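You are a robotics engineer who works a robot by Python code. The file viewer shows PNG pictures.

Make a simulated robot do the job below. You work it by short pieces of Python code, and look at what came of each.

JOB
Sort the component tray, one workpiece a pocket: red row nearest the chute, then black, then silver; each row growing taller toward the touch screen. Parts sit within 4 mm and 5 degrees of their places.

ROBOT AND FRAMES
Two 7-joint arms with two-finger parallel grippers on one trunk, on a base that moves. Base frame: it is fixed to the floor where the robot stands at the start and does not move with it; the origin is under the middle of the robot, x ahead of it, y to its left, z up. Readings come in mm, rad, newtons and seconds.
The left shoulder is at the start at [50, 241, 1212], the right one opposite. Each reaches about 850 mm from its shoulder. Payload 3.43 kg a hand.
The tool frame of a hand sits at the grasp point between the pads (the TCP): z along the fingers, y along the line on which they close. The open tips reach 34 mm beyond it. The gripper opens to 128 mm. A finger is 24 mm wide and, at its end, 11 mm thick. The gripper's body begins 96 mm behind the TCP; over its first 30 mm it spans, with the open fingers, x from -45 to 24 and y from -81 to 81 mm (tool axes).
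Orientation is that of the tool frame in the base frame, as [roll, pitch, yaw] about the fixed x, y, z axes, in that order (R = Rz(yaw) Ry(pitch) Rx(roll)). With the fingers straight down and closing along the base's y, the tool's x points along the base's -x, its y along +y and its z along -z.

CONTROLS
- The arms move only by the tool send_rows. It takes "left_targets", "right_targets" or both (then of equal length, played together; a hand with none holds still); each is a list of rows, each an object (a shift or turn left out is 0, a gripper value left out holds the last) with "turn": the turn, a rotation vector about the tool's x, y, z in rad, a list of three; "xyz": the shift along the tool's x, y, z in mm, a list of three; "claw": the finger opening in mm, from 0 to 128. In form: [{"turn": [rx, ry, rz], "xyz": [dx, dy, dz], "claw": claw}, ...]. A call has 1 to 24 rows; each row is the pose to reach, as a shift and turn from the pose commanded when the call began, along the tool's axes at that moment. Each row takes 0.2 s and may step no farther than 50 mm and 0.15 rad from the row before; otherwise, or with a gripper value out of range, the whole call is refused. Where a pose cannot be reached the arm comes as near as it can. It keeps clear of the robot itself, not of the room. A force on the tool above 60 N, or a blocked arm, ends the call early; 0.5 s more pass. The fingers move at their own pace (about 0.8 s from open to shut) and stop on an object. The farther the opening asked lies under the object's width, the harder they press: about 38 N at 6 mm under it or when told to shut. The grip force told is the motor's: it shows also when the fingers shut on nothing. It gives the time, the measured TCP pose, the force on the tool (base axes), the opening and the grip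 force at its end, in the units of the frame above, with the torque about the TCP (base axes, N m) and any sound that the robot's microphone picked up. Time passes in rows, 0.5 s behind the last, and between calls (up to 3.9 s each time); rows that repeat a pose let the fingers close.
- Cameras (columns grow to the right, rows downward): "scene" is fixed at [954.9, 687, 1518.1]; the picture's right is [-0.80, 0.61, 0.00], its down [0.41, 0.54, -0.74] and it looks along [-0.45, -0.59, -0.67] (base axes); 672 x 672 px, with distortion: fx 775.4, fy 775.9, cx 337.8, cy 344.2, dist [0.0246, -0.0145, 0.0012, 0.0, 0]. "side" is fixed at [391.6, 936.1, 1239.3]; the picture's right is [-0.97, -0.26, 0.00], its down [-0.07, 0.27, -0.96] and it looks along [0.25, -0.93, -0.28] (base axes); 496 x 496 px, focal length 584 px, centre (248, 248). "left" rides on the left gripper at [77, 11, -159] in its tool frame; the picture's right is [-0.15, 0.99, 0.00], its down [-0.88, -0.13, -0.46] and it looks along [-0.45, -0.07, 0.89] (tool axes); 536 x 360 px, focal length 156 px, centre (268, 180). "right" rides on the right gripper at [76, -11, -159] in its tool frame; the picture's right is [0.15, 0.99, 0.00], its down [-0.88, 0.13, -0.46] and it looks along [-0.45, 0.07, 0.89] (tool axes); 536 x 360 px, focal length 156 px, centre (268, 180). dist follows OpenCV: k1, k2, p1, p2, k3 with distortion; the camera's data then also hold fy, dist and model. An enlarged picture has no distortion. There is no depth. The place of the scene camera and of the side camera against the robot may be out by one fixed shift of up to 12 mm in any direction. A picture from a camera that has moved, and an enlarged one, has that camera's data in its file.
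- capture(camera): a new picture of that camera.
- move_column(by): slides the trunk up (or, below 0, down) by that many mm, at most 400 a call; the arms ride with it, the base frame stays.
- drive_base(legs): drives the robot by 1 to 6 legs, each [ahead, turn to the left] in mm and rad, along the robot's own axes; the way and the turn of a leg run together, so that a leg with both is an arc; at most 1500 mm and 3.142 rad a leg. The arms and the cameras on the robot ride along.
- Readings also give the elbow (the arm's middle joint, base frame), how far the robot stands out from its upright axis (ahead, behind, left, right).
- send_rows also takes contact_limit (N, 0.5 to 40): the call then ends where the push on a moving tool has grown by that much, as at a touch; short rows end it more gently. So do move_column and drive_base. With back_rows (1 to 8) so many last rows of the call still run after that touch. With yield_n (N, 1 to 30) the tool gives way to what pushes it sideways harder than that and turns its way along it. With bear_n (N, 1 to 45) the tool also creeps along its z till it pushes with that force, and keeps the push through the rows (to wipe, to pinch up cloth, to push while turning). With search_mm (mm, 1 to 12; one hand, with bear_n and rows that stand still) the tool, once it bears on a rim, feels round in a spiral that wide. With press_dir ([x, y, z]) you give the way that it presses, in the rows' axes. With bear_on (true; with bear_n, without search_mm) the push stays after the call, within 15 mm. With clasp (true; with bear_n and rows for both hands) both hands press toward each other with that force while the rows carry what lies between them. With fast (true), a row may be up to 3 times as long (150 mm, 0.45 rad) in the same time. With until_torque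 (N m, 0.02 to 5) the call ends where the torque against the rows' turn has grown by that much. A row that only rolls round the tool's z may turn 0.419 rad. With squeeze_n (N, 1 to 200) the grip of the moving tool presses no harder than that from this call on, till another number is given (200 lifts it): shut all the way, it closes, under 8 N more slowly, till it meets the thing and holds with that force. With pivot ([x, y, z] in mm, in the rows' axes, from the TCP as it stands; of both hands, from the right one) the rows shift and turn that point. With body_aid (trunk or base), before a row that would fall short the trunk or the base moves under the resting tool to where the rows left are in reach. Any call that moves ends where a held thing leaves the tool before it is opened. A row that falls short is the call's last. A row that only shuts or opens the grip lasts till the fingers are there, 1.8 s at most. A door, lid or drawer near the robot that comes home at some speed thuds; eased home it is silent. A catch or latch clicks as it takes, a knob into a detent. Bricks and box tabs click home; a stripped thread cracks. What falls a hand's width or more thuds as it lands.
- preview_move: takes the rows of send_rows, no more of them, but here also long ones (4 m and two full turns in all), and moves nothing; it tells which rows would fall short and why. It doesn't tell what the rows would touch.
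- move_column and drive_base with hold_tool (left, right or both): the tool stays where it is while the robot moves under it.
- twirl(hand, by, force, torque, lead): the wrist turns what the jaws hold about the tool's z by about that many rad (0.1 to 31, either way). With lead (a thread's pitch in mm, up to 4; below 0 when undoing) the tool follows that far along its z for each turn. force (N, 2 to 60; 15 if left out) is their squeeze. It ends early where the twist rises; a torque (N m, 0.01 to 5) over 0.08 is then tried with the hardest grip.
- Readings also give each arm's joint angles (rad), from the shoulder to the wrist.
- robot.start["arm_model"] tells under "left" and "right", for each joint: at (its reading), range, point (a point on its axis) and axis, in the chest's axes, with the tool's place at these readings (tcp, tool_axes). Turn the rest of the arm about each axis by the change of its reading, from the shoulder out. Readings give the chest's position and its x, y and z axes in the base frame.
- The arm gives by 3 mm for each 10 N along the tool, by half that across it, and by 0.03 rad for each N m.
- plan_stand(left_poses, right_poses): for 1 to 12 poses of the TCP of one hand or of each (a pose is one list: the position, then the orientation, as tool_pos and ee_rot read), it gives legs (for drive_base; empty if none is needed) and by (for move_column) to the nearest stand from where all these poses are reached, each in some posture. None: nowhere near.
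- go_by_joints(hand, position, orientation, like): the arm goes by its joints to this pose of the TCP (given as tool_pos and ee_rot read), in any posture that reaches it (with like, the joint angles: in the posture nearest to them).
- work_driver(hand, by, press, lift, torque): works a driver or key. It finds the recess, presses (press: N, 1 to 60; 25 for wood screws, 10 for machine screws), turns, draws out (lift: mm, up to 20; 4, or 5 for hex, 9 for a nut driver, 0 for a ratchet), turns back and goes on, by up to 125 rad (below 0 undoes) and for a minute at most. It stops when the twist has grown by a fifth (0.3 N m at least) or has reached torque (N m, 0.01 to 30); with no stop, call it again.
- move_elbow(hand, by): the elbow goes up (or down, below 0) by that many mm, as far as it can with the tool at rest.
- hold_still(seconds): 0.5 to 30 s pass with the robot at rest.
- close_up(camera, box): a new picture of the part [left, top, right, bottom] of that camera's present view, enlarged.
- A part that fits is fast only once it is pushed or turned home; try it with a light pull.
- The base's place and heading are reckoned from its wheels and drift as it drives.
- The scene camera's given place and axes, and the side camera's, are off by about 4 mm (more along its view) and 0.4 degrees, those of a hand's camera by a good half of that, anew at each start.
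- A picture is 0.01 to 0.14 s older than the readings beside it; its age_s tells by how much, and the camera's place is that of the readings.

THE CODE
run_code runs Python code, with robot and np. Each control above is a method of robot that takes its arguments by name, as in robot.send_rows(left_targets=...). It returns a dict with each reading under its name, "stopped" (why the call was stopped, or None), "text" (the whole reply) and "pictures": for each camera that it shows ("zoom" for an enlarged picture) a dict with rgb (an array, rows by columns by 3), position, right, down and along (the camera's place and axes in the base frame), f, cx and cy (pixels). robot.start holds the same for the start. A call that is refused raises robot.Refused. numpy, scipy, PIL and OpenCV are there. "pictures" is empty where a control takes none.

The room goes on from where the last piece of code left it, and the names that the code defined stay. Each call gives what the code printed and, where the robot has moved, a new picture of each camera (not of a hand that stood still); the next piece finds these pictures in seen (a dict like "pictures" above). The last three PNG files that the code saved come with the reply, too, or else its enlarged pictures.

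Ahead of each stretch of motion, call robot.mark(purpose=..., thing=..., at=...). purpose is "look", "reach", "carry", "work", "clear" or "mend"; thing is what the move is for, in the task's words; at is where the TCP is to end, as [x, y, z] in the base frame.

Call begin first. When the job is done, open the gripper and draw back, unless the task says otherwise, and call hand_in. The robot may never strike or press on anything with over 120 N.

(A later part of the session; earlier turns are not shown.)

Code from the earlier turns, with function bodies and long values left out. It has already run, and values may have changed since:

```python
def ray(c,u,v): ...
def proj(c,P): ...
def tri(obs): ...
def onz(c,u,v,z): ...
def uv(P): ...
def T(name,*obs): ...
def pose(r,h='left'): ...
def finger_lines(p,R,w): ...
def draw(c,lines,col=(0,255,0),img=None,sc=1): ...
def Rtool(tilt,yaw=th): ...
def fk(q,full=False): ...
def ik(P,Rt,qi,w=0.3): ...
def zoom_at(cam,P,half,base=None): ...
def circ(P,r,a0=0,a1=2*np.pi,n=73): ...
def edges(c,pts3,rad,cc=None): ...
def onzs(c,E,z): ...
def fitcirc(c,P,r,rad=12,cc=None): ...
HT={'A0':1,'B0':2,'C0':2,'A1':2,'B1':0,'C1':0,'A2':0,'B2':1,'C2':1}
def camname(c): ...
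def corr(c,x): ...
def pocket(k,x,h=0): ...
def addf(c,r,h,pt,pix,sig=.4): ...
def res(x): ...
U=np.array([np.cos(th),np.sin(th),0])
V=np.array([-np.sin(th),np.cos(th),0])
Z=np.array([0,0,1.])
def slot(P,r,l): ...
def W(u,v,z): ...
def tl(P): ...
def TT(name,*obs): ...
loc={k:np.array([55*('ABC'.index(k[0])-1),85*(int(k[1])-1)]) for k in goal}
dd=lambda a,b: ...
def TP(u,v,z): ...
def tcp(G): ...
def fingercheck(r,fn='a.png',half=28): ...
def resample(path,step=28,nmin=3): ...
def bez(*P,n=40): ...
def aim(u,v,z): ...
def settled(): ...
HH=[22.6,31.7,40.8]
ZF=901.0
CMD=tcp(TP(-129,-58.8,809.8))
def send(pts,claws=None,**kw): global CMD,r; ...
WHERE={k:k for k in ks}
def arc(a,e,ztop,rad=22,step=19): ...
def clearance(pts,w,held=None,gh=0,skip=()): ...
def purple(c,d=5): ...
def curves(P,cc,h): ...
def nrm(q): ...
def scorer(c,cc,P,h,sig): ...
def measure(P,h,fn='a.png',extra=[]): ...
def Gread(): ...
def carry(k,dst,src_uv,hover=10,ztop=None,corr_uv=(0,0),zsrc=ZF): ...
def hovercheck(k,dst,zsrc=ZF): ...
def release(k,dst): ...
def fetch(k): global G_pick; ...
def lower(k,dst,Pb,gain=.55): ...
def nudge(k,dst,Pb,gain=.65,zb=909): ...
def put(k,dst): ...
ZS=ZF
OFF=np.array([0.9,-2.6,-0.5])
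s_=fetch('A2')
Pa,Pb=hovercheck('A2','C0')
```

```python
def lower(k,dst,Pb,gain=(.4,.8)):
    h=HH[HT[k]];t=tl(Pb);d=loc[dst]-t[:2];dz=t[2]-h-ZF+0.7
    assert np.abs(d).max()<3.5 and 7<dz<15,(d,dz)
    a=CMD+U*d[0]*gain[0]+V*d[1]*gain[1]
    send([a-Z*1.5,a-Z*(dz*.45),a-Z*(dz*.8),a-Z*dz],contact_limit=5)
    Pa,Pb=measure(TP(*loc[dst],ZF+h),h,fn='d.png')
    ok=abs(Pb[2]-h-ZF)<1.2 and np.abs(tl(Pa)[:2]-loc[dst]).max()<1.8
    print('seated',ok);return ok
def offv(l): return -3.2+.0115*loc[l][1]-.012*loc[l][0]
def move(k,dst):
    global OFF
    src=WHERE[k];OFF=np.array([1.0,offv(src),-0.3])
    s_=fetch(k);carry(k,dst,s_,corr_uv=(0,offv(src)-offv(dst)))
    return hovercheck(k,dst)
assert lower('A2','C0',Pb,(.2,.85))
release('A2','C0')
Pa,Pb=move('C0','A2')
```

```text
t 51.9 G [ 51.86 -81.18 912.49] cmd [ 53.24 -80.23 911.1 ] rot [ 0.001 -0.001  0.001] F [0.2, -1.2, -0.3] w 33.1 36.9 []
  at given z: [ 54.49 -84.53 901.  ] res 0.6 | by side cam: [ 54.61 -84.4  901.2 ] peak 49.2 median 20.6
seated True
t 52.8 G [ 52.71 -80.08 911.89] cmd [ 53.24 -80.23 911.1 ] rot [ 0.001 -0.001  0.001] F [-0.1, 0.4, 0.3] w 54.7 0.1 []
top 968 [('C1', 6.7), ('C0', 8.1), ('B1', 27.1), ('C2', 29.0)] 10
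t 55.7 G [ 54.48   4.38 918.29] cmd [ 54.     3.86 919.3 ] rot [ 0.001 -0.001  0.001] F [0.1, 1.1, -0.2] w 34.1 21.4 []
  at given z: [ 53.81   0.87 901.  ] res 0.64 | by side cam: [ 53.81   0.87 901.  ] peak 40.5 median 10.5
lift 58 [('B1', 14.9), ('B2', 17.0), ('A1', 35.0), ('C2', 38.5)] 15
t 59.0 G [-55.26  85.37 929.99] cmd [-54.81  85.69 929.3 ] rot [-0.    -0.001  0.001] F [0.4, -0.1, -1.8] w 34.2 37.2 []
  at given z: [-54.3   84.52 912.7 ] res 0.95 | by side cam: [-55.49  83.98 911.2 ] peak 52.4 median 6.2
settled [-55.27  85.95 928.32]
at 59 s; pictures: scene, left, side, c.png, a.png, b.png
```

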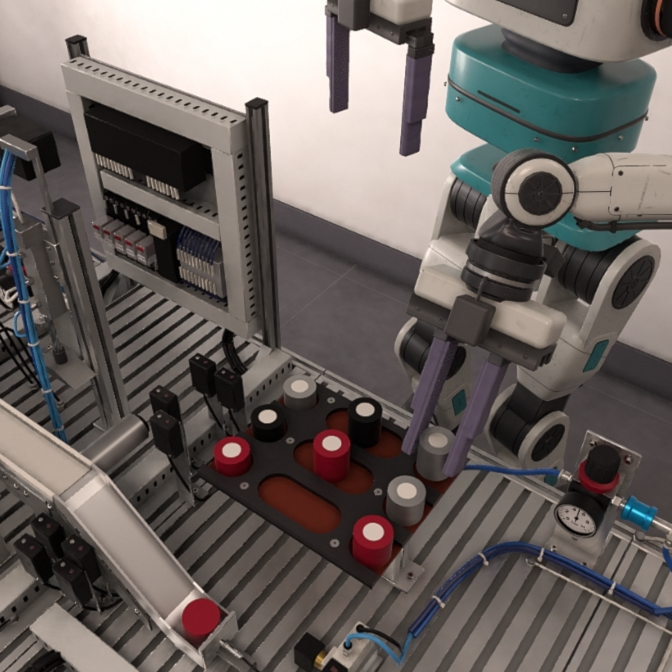

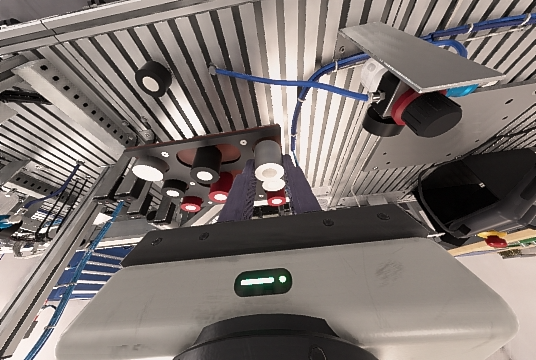

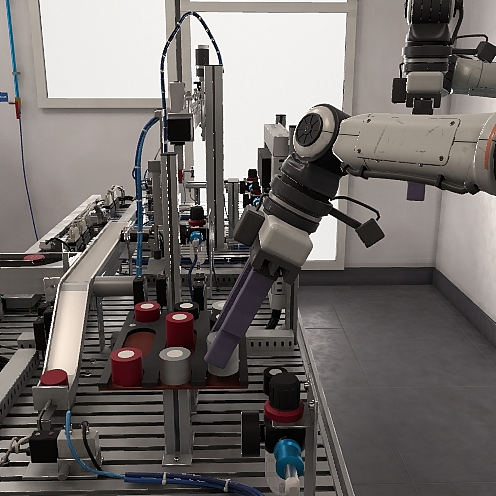

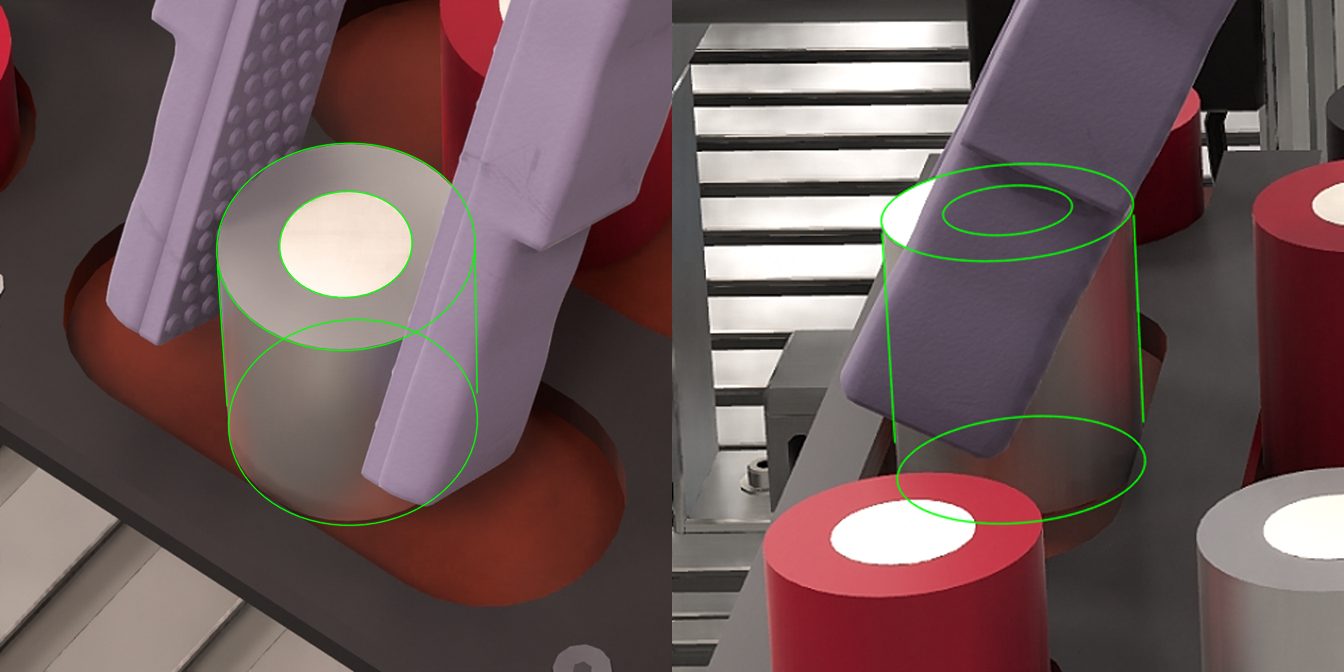

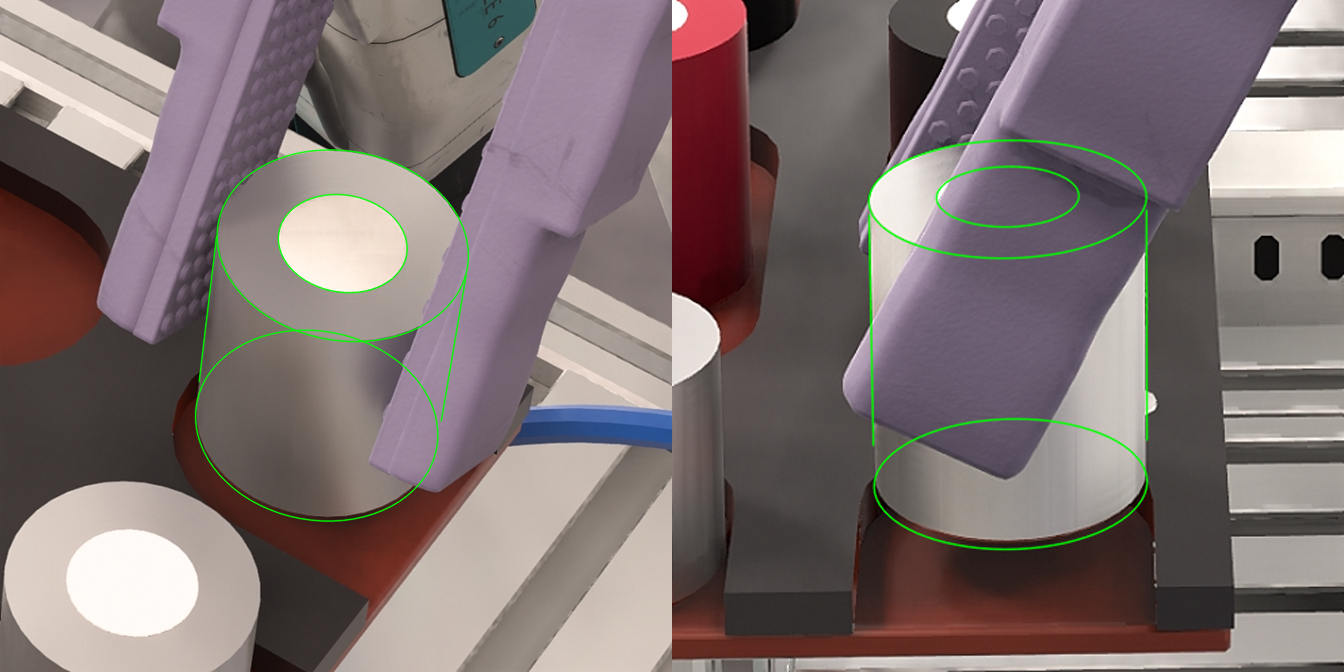

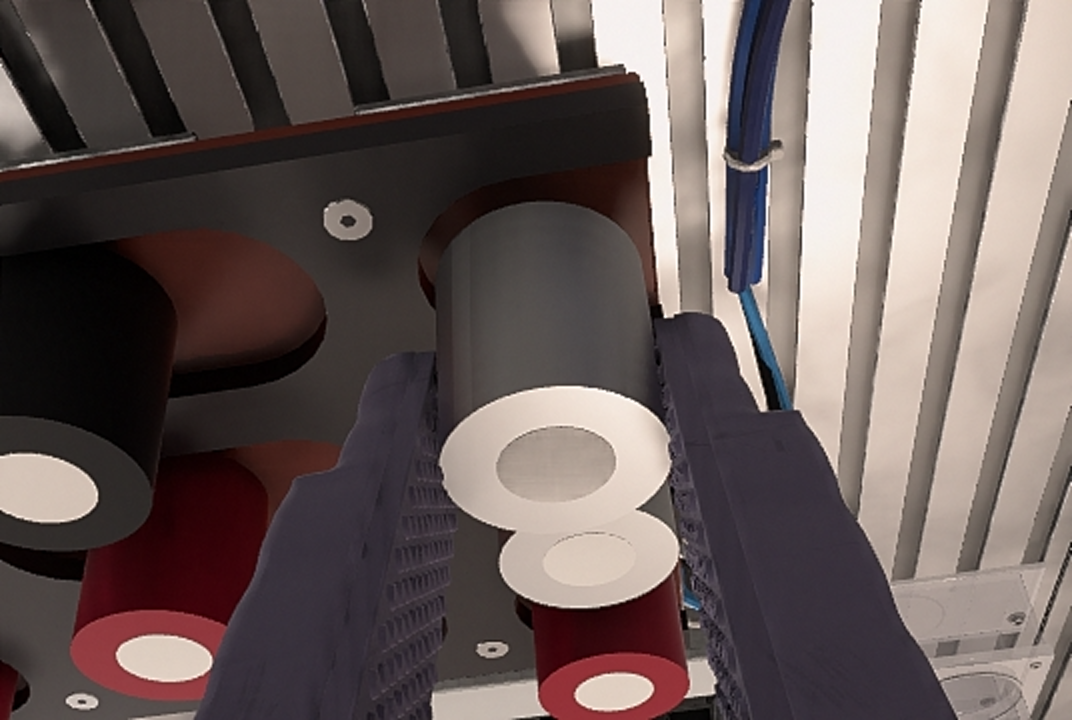

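```python
put('C0','A2')
Pa,Pb=move('C2','C1')
```

```text
at given z: [-54.3   84.52 912.7 ] res 0.93 | by side cam: [-55.49  83.98 911.2 ] peak 52.4 median 5.8
settled [-55.27  85.95 928.32]
t 60.2 G [-54.07  85.85 918.59] cmd [-54.61  86.51 918.4 ] rot [ 0.001 -0.002  0.002] F [-0.5, 0.1, -0.7] w 34.2 37.1 []
  at given z: [-55.2   84.21 901.  ] res 0.76 | by side cam: [-55.2   84.21 901.  ] peak 56.1 median 8.9
seated True
t 60.9 G [-54.    85.73 918.59] cmd [-54.61  86.51 918.4 ] rot [ 0.001 -0.002  0.001] F [0.5, 0.2, 0.0] w 53.5 0.1 []
top 929 [('A2', 7.6), ('B2', 8.2), ('C2', 8.8), ('A1', 27.6)] 7
t 63.4 G [ 54.4   86.16 914.49] cmd [ 54.    87.88 914.3 ] rot [-0.003  0.001 -0.001] F [-0.3, 0.6, 0.4] w 33.8 21.9 []
  at given z: [ 55.1   85.04 901.  ] res 0.58 | by side cam: [ 55.04  85.01 900.9 ] peak 36.7 median 6.0
lift 30 [('B1', 19.0), ('B2', 19.2), ('C0', 39.5), ('B0', 55.3)] 9
t 65.5 G [ 54.09   4.81 923.39] cmd [ 53.9    3.82 924.3 ] rot [-0.003  0.001 -0.001] F [-0.7, 0.2, -0.7] w 33.5 37.6 []
  at given z: [ 54.     2.45 909.9 ] res 0.5 | by side cam: [ 54.12   2.55 910.1 ] peak 42.7 median 6.8
settled [ 53.05   6.93 924.75]
at 66 s; pictures: scene, left, side, c.png, a.png, b.png
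```

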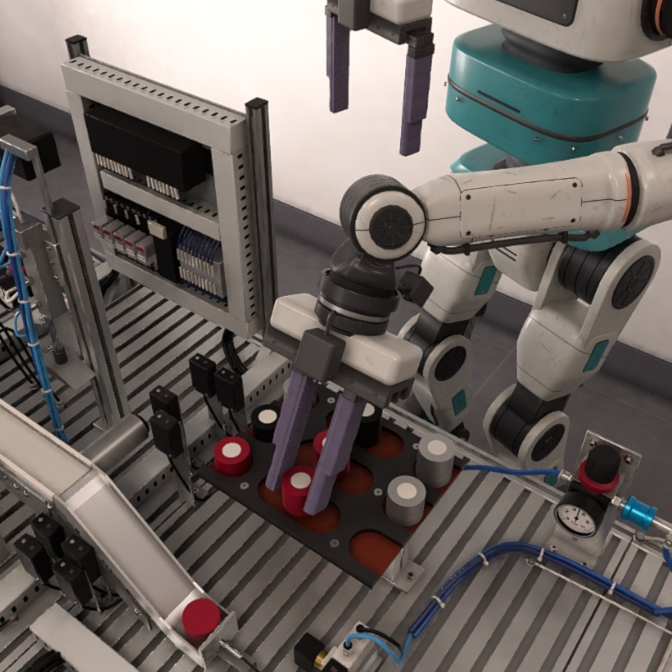

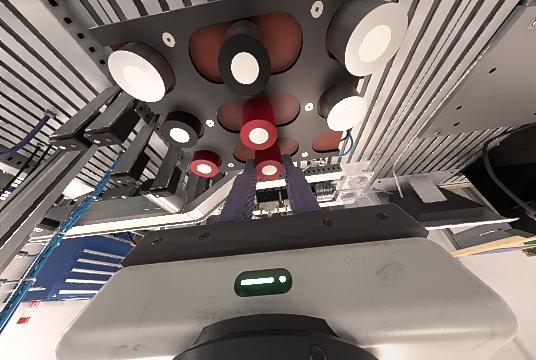

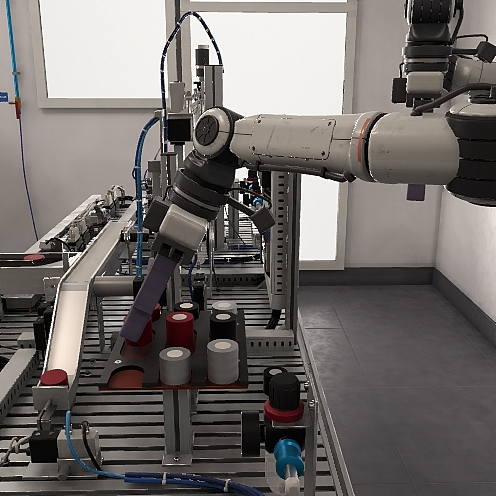

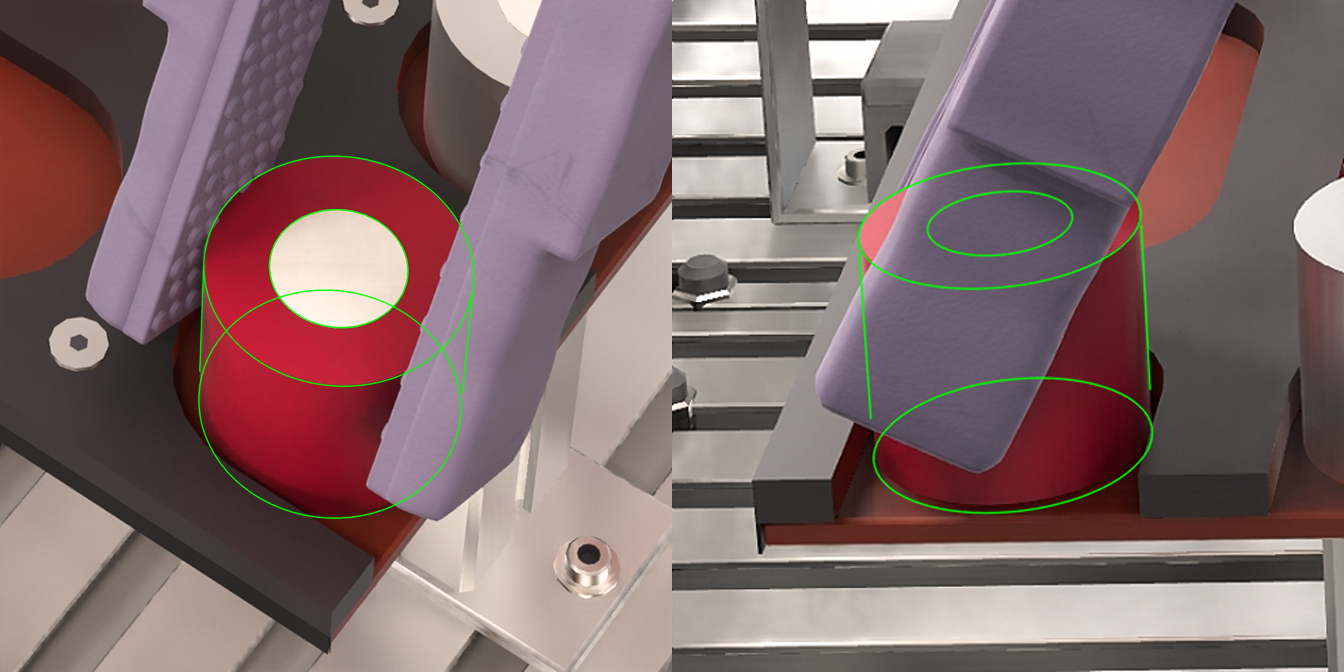

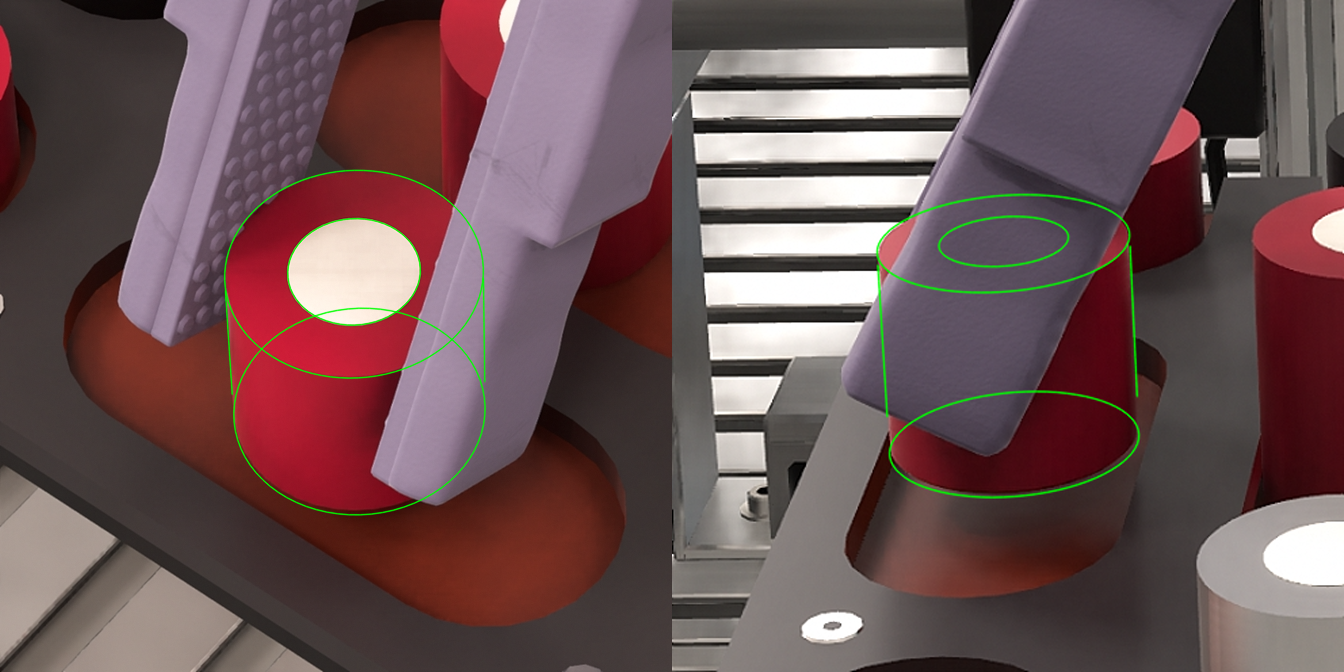

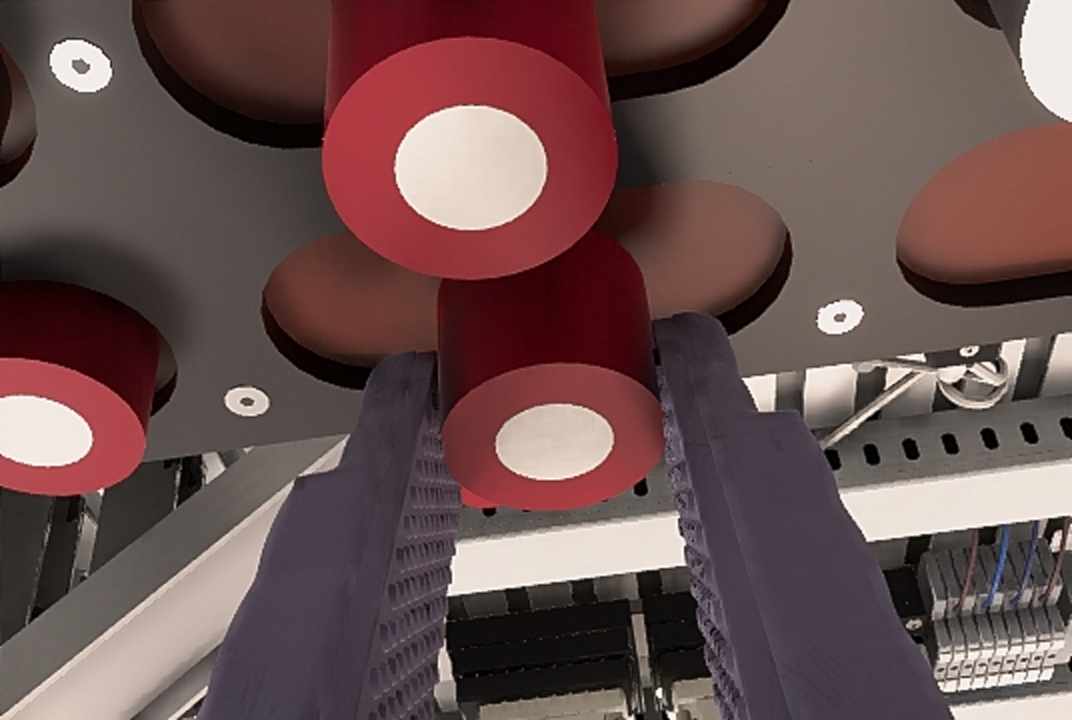

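```python
Pa,Pb=hovercheck('C2','C1')
assert lower('C2','C1',Pb,(.6,.55))
release('C2','C1')
Pa,Pb=move('B0','C2')
```

```text
at given z: [ 54.     2.46 909.9 ] res 0.5 | by side cam: [ 54.12   2.55 910.1 ] peak 42.9 median 6.8
settled [ 53.05   6.93 924.75]
t 66.6 G [ 54.24   3.93 914.69] cmd [ 54.43   2.42 914.5 ] rot [-0.003  0.001 -0.001] F [0.8, -0.1, -0.1] w 33.5 37.2 []
  at given z: [ 53.62   0.01 901.  ] res 0.5 | by side cam: [ 53.74   0.11 901.2 ] peak 41.9 median 6.8
seated True
t 67.4 G [ 54.21   3.84 914.69] cmd [ 54.43   2.42 914.5 ] rot [ 0.    -0.002  0.001] F [0.1, -0.7, 0.7] w 54.6 0.1 []
top 929 [('C1', 8.2), ('B1', 8.8), ('A1', 27.1), ('C0', 28.2)] 5
t 69.3 G [ -1.88   3.77 919.69] cmd [ -1.    3.2 919.3] rot [ 0.    -0.002  0.001] F [0.2, 0.4, 0.3] w 33.8 20.8 []
  at given z: [  1.62   0.71 901.  ] res 0.58 | by side cam: [  1.68   0.76 901.1 ] peak 71.8 median 10.1
lift 40 [('B2', 11.4), ('C1', 11.9), ('A1', 19.2), ('B0', 38.5)] 11
t 71.9 G [ 52.37  86.35 928.79] cmd [ 52.38  87.17 929.3 ] rot [ 0.    -0.002  0.001] F [0.8, -1.0, -1.1] w 33.4 37.0 []
  at given z: [ 55.12  83.86 910.1 ] res 0.54 | by side cam: [ 55.3   83.97 910.4 ] peak 46.0 median 9.3
settled [ 51.4   86.36 930.47]
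at 72 s; pictures: scene, left, side, c.png, a.png, b.png
```

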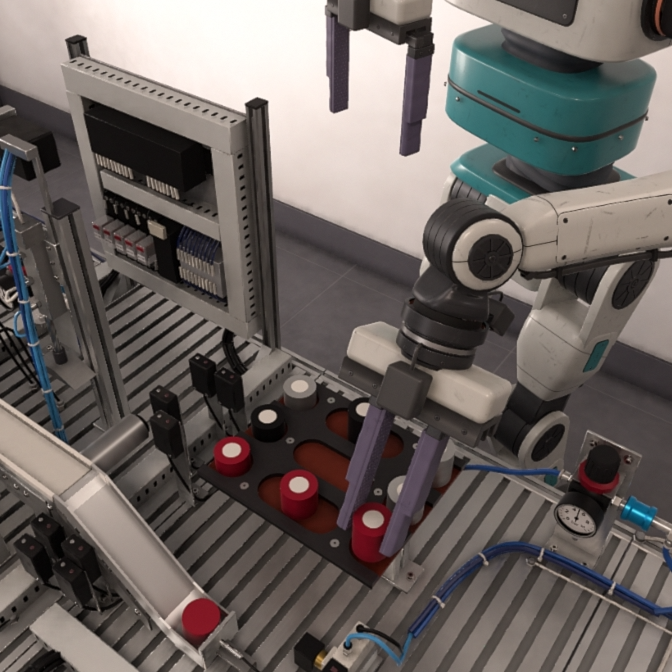

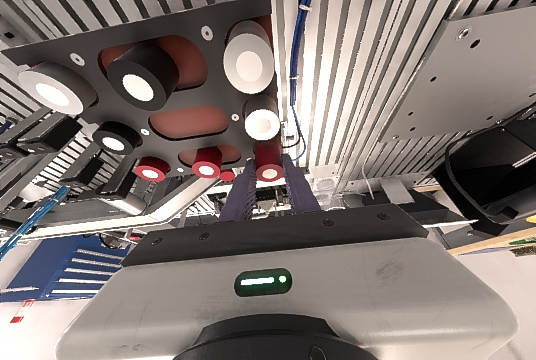

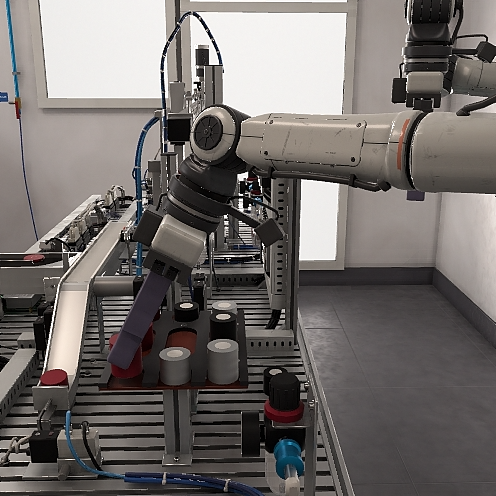

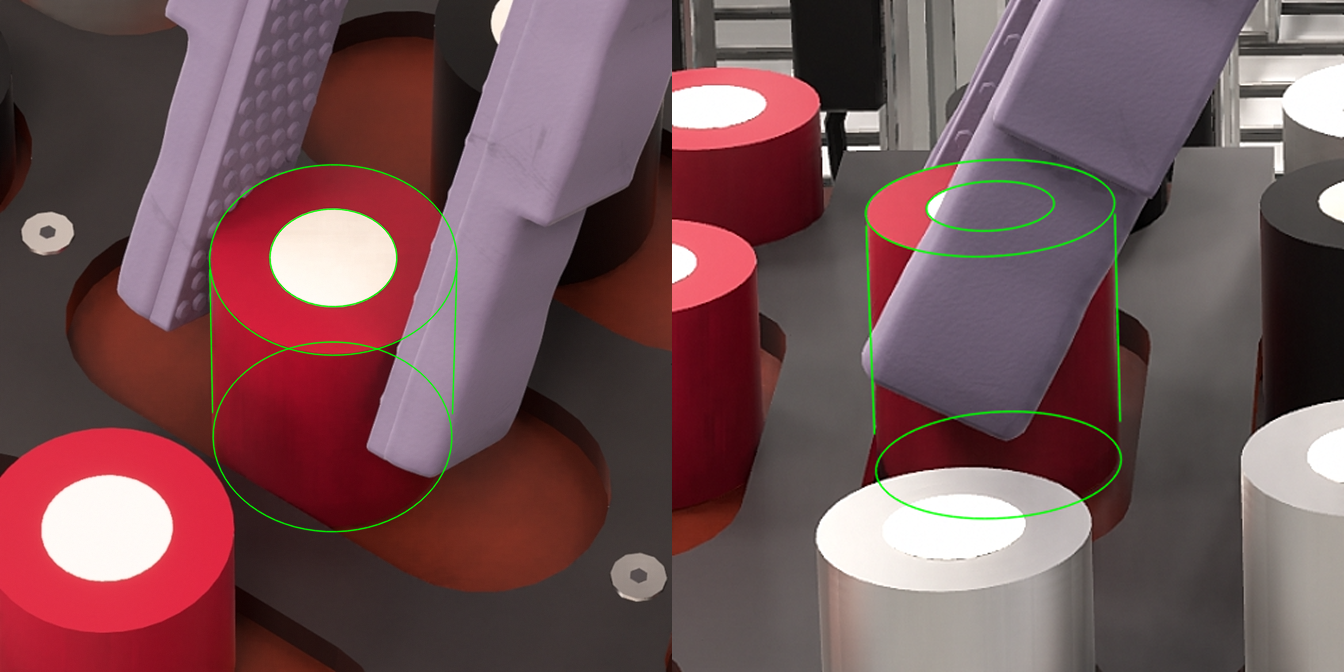

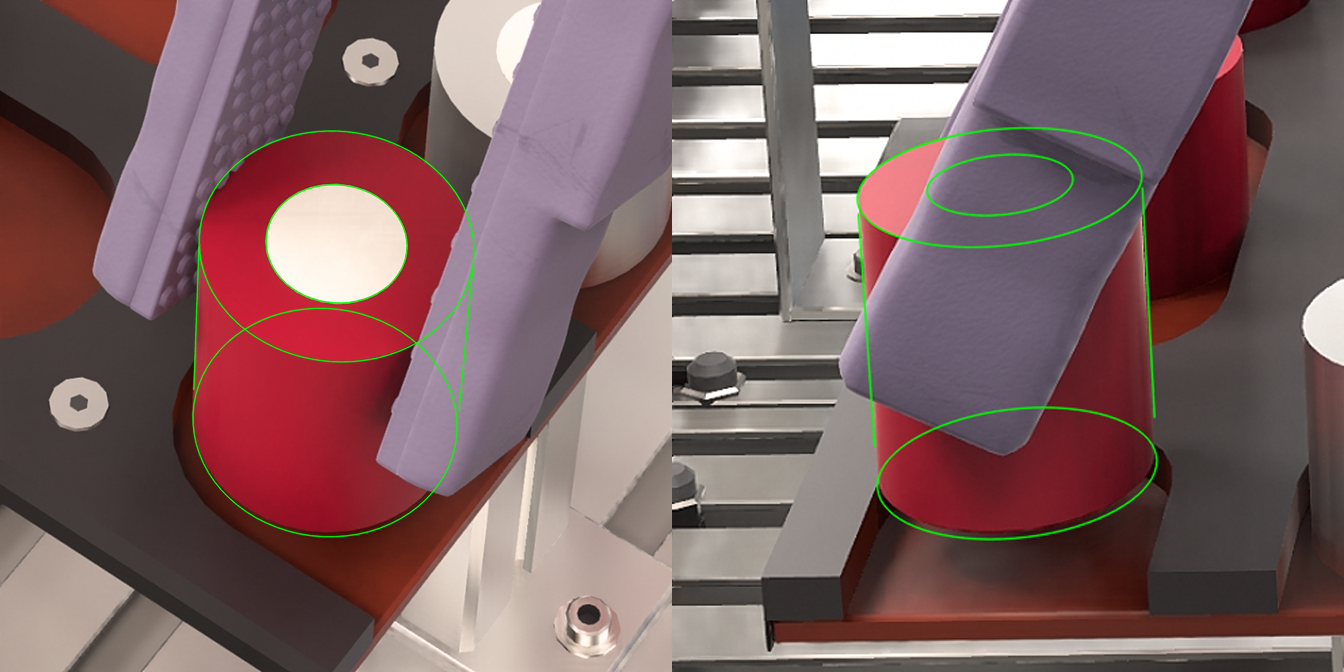

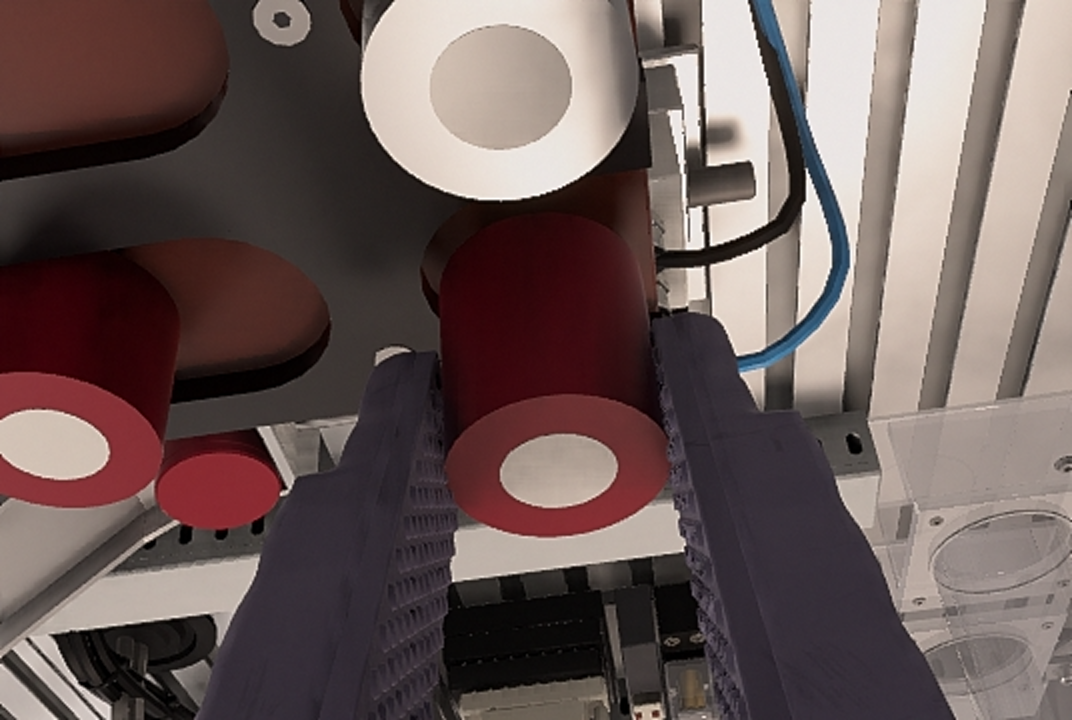

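```python
put('B0','C2')
Pa,Pb=move('B2','B1')
```

```text
at given z: [ 55.12  83.87 910.1 ] res 0.54 | by side cam: [ 55.3   83.97 910.4 ] peak 46.0 median 9.3
settled [ 51.4   86.36 930.47]
t 73.1 G [ 51.63  89.08 921.59] cmd [ 52.26  88.   919.2 ] rot [ 0.    -0.002  0.001] F [0.1, 0.2, -0.6] w 33.4 36.7 []
  at given z: [ 55.34  85.16 901.  ] res 0.56 | by side cam: [ 55.69  85.37 901.6 ] peak 43.1 median 7.4
seated True
t 73.8 G [ 51.6   88.99 921.49] cmd [ 52.26  88.   919.2 ] rot [ 0.    -0.002  0.001] F [-1.2, -0.2, 0.6] w 53.7 0.0 []
top 929 [('C2', 8.2), ('B2', 8.9), ('A2', 24.8), ('C1', 29.6)] 5
t 76.4 G [ -0.1   86.87 914.39] cmd [ -1.    87.22 914.3 ] rot [ 0.    -0.002  0.003] F [-0.4, 0.2, -0.2] w 33.8 37.4 []
  at given z: [ -0.34  85.47 901.  ] res 0.69 | by side cam: [ -0.41  85.44 900.9 ] peak 38.4 median 9.2
lift 30 [('C1', 18.7), ('C2', 19.0), ('A2', 19.2), ('A1', 19.5)] 9
t 78.6 G [  0.83   2.01 924.19] cmd [ -0.66   2.73 924.3 ] rot [ 0.    -0.002  0.003] F [0.6, -1.0, -0.7] w 33.8 36.8 []
  at given z: [ -0.1   -0.84 910.8 ] res 0.64 | by side cam: [ -0.24  -0.94 910.6 ] peak 57.2 median 7.2
settled [  0.6    3.07 924.14]
at 79 s; pictures: scene, left, side, c.png, a.png, b.png
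```

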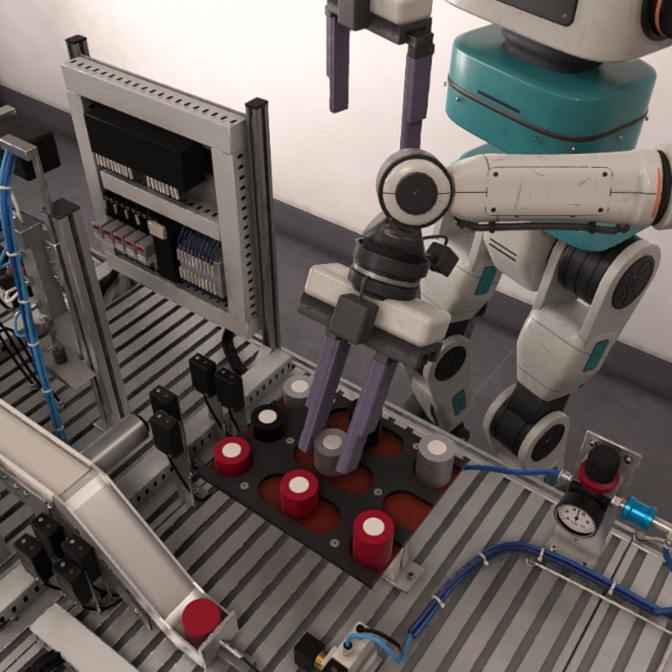

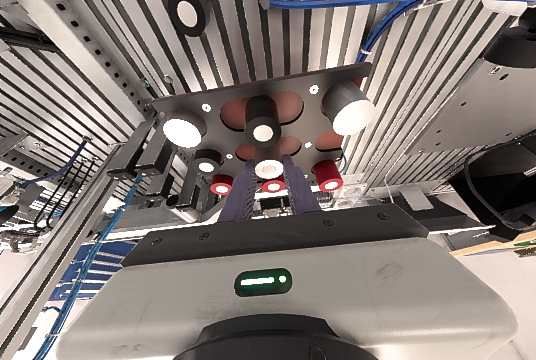

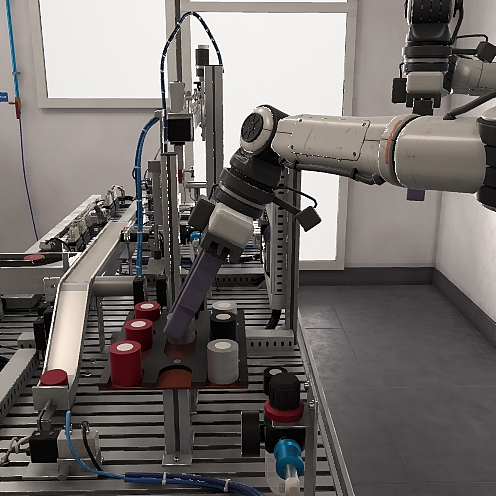

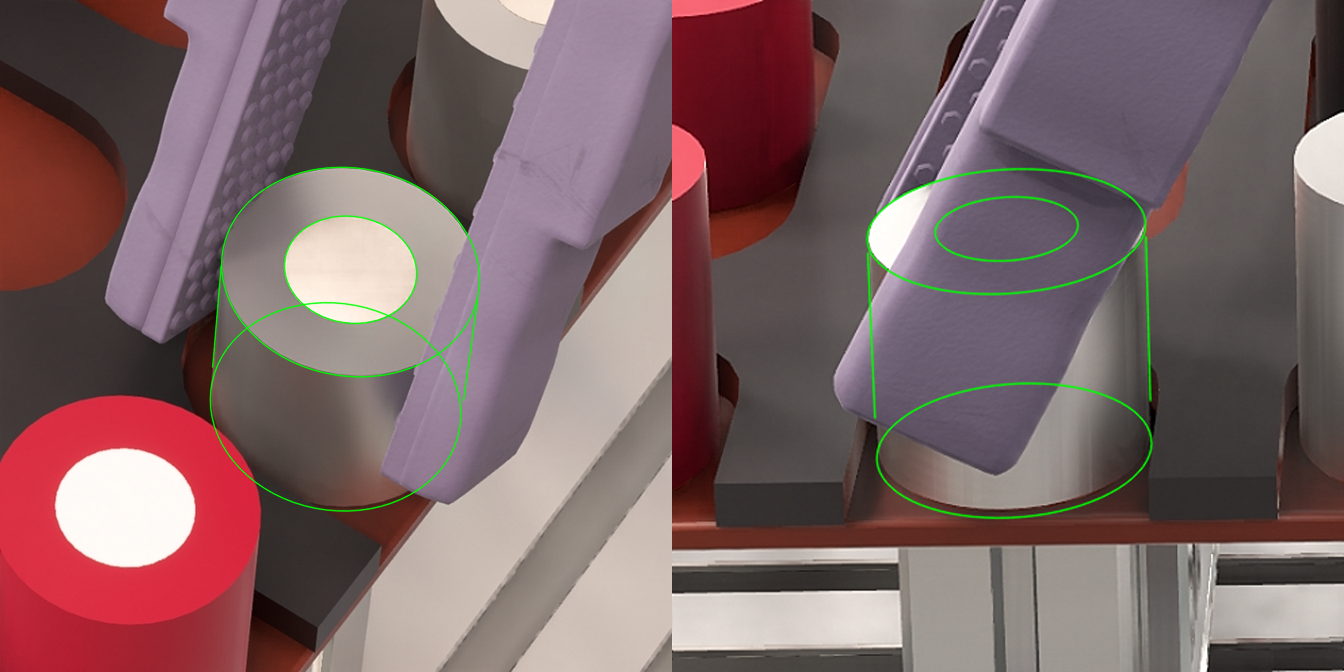

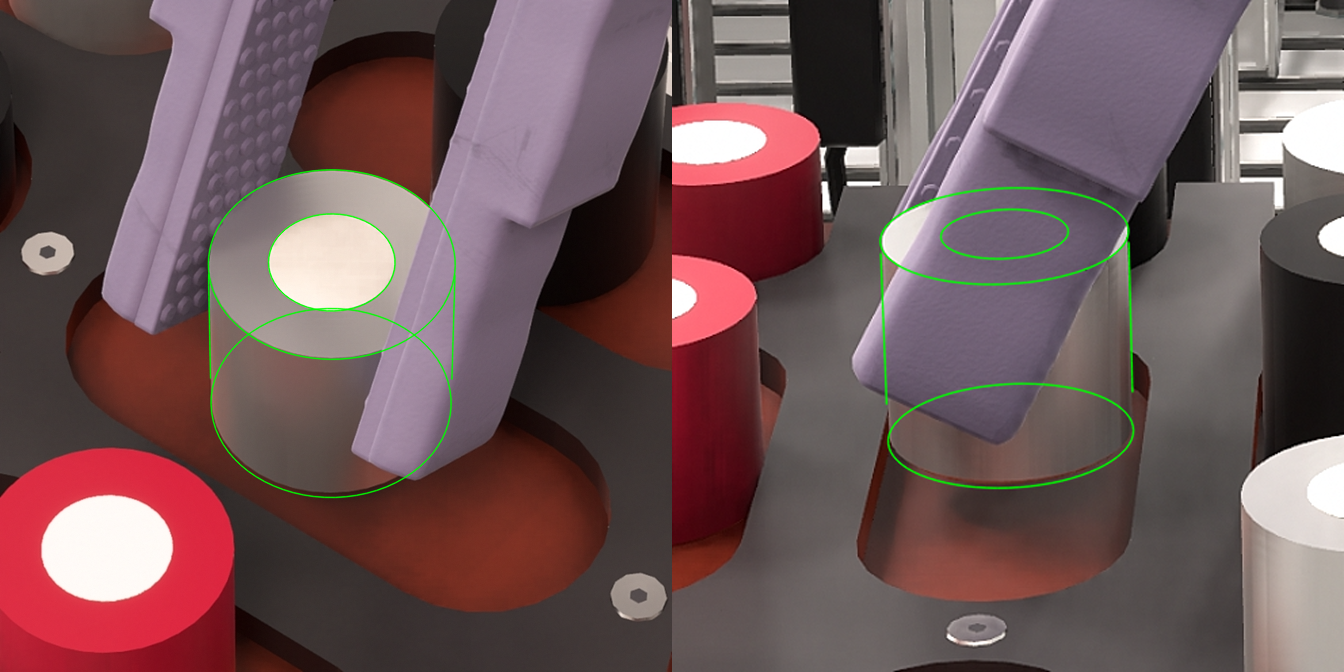

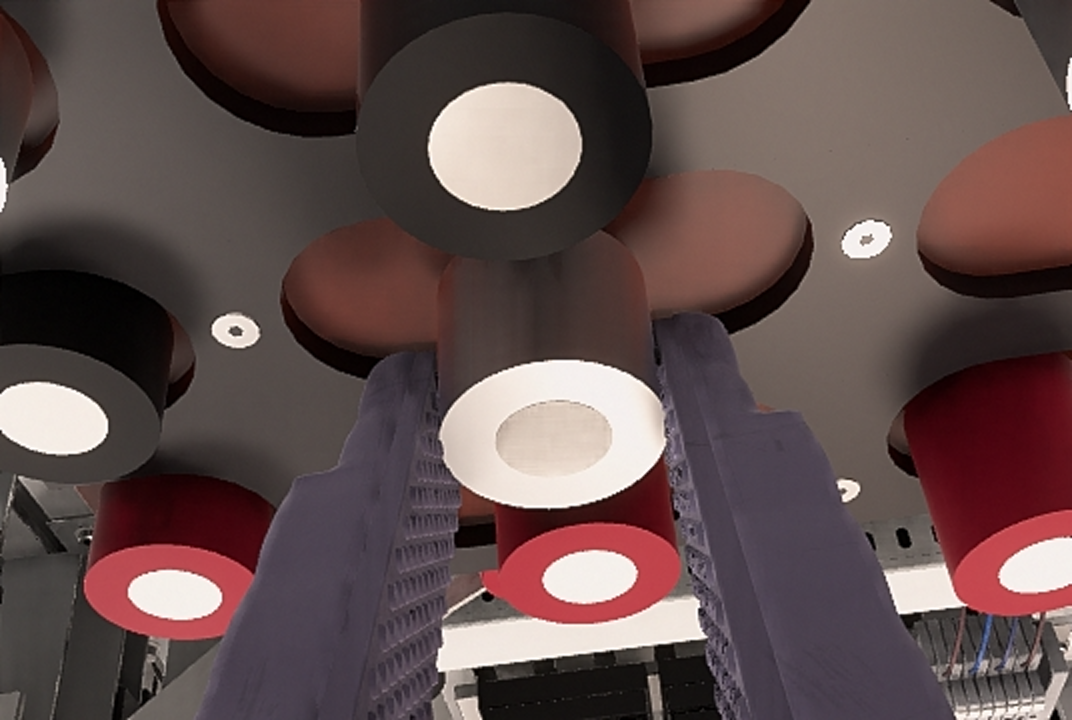

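```python
put('B2','B1')
Pa,Pb=move('A1','B2')
```

```text
at given z: [ -0.1   -0.85 910.8 ] res 0.62 | by side cam: [ -0.24  -0.95 910.6 ] peak 56.3 median 7.1
settled [  0.6    3.07 924.14]
t 79.8 G [ -2.02   4.33 914.79] cmd [ -0.56   3.49 914.  ] rot [ 0.    -0.002  0.003] F [-0.5, 0.1, 1.0] w 33.8 37.3 []
  at given z: [ -0.94   0.76 901.  ] res 0.64 | by side cam: [ -0.94   0.76 901.  ] peak 45.8 median 9.7
seated True
t 80.6 G [ -1.1    4.27 912.79] cmd [ -0.56   3.49 914.  ] rot [ 0.    -0.002  0.003] F [0.4, 0.3, 0.1] w 53.7 0.0 []
top 929 [('B1', 8.1), ('A1', 8.8), ('C1', 27.6), ('A2', 28.8)] 5
t 83.1 G [-56.82   2.31 919.39] cmd [-56.     2.54 919.3 ] rot [ 0.    -0.003  0.003] F [-0.2, -0.2, 0.1] w 33.6 37.4 []
  at given z: [-55.41  -0.42 901.  ] res 0.49 | by side cam: [-54.86  -0.07 901.7 ] peak 72.4 median 16.4
lift 30 [('B1', 10.1), ('A2', 10.5), ('C2', 18.6), ('A0', 38.5)] 10
t 85.4 G [  0.42  86.5  928.89] cmd [ -0.59  87.64 929.3 ] rot [ 0.    -0.003  0.003] F [0.8, 0.2, -0.8] w 33.6 37.4 []
  at given z: [  2.13  84.49 910.5 ] res 0.61 | by side cam: [  2.55  84.7  911.1 ] peak 45.7 median 11.6
settled [ -0.59  86.54 930.85]
at 85 s; pictures: scene, left, side, c.png, a.png, b.png
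```

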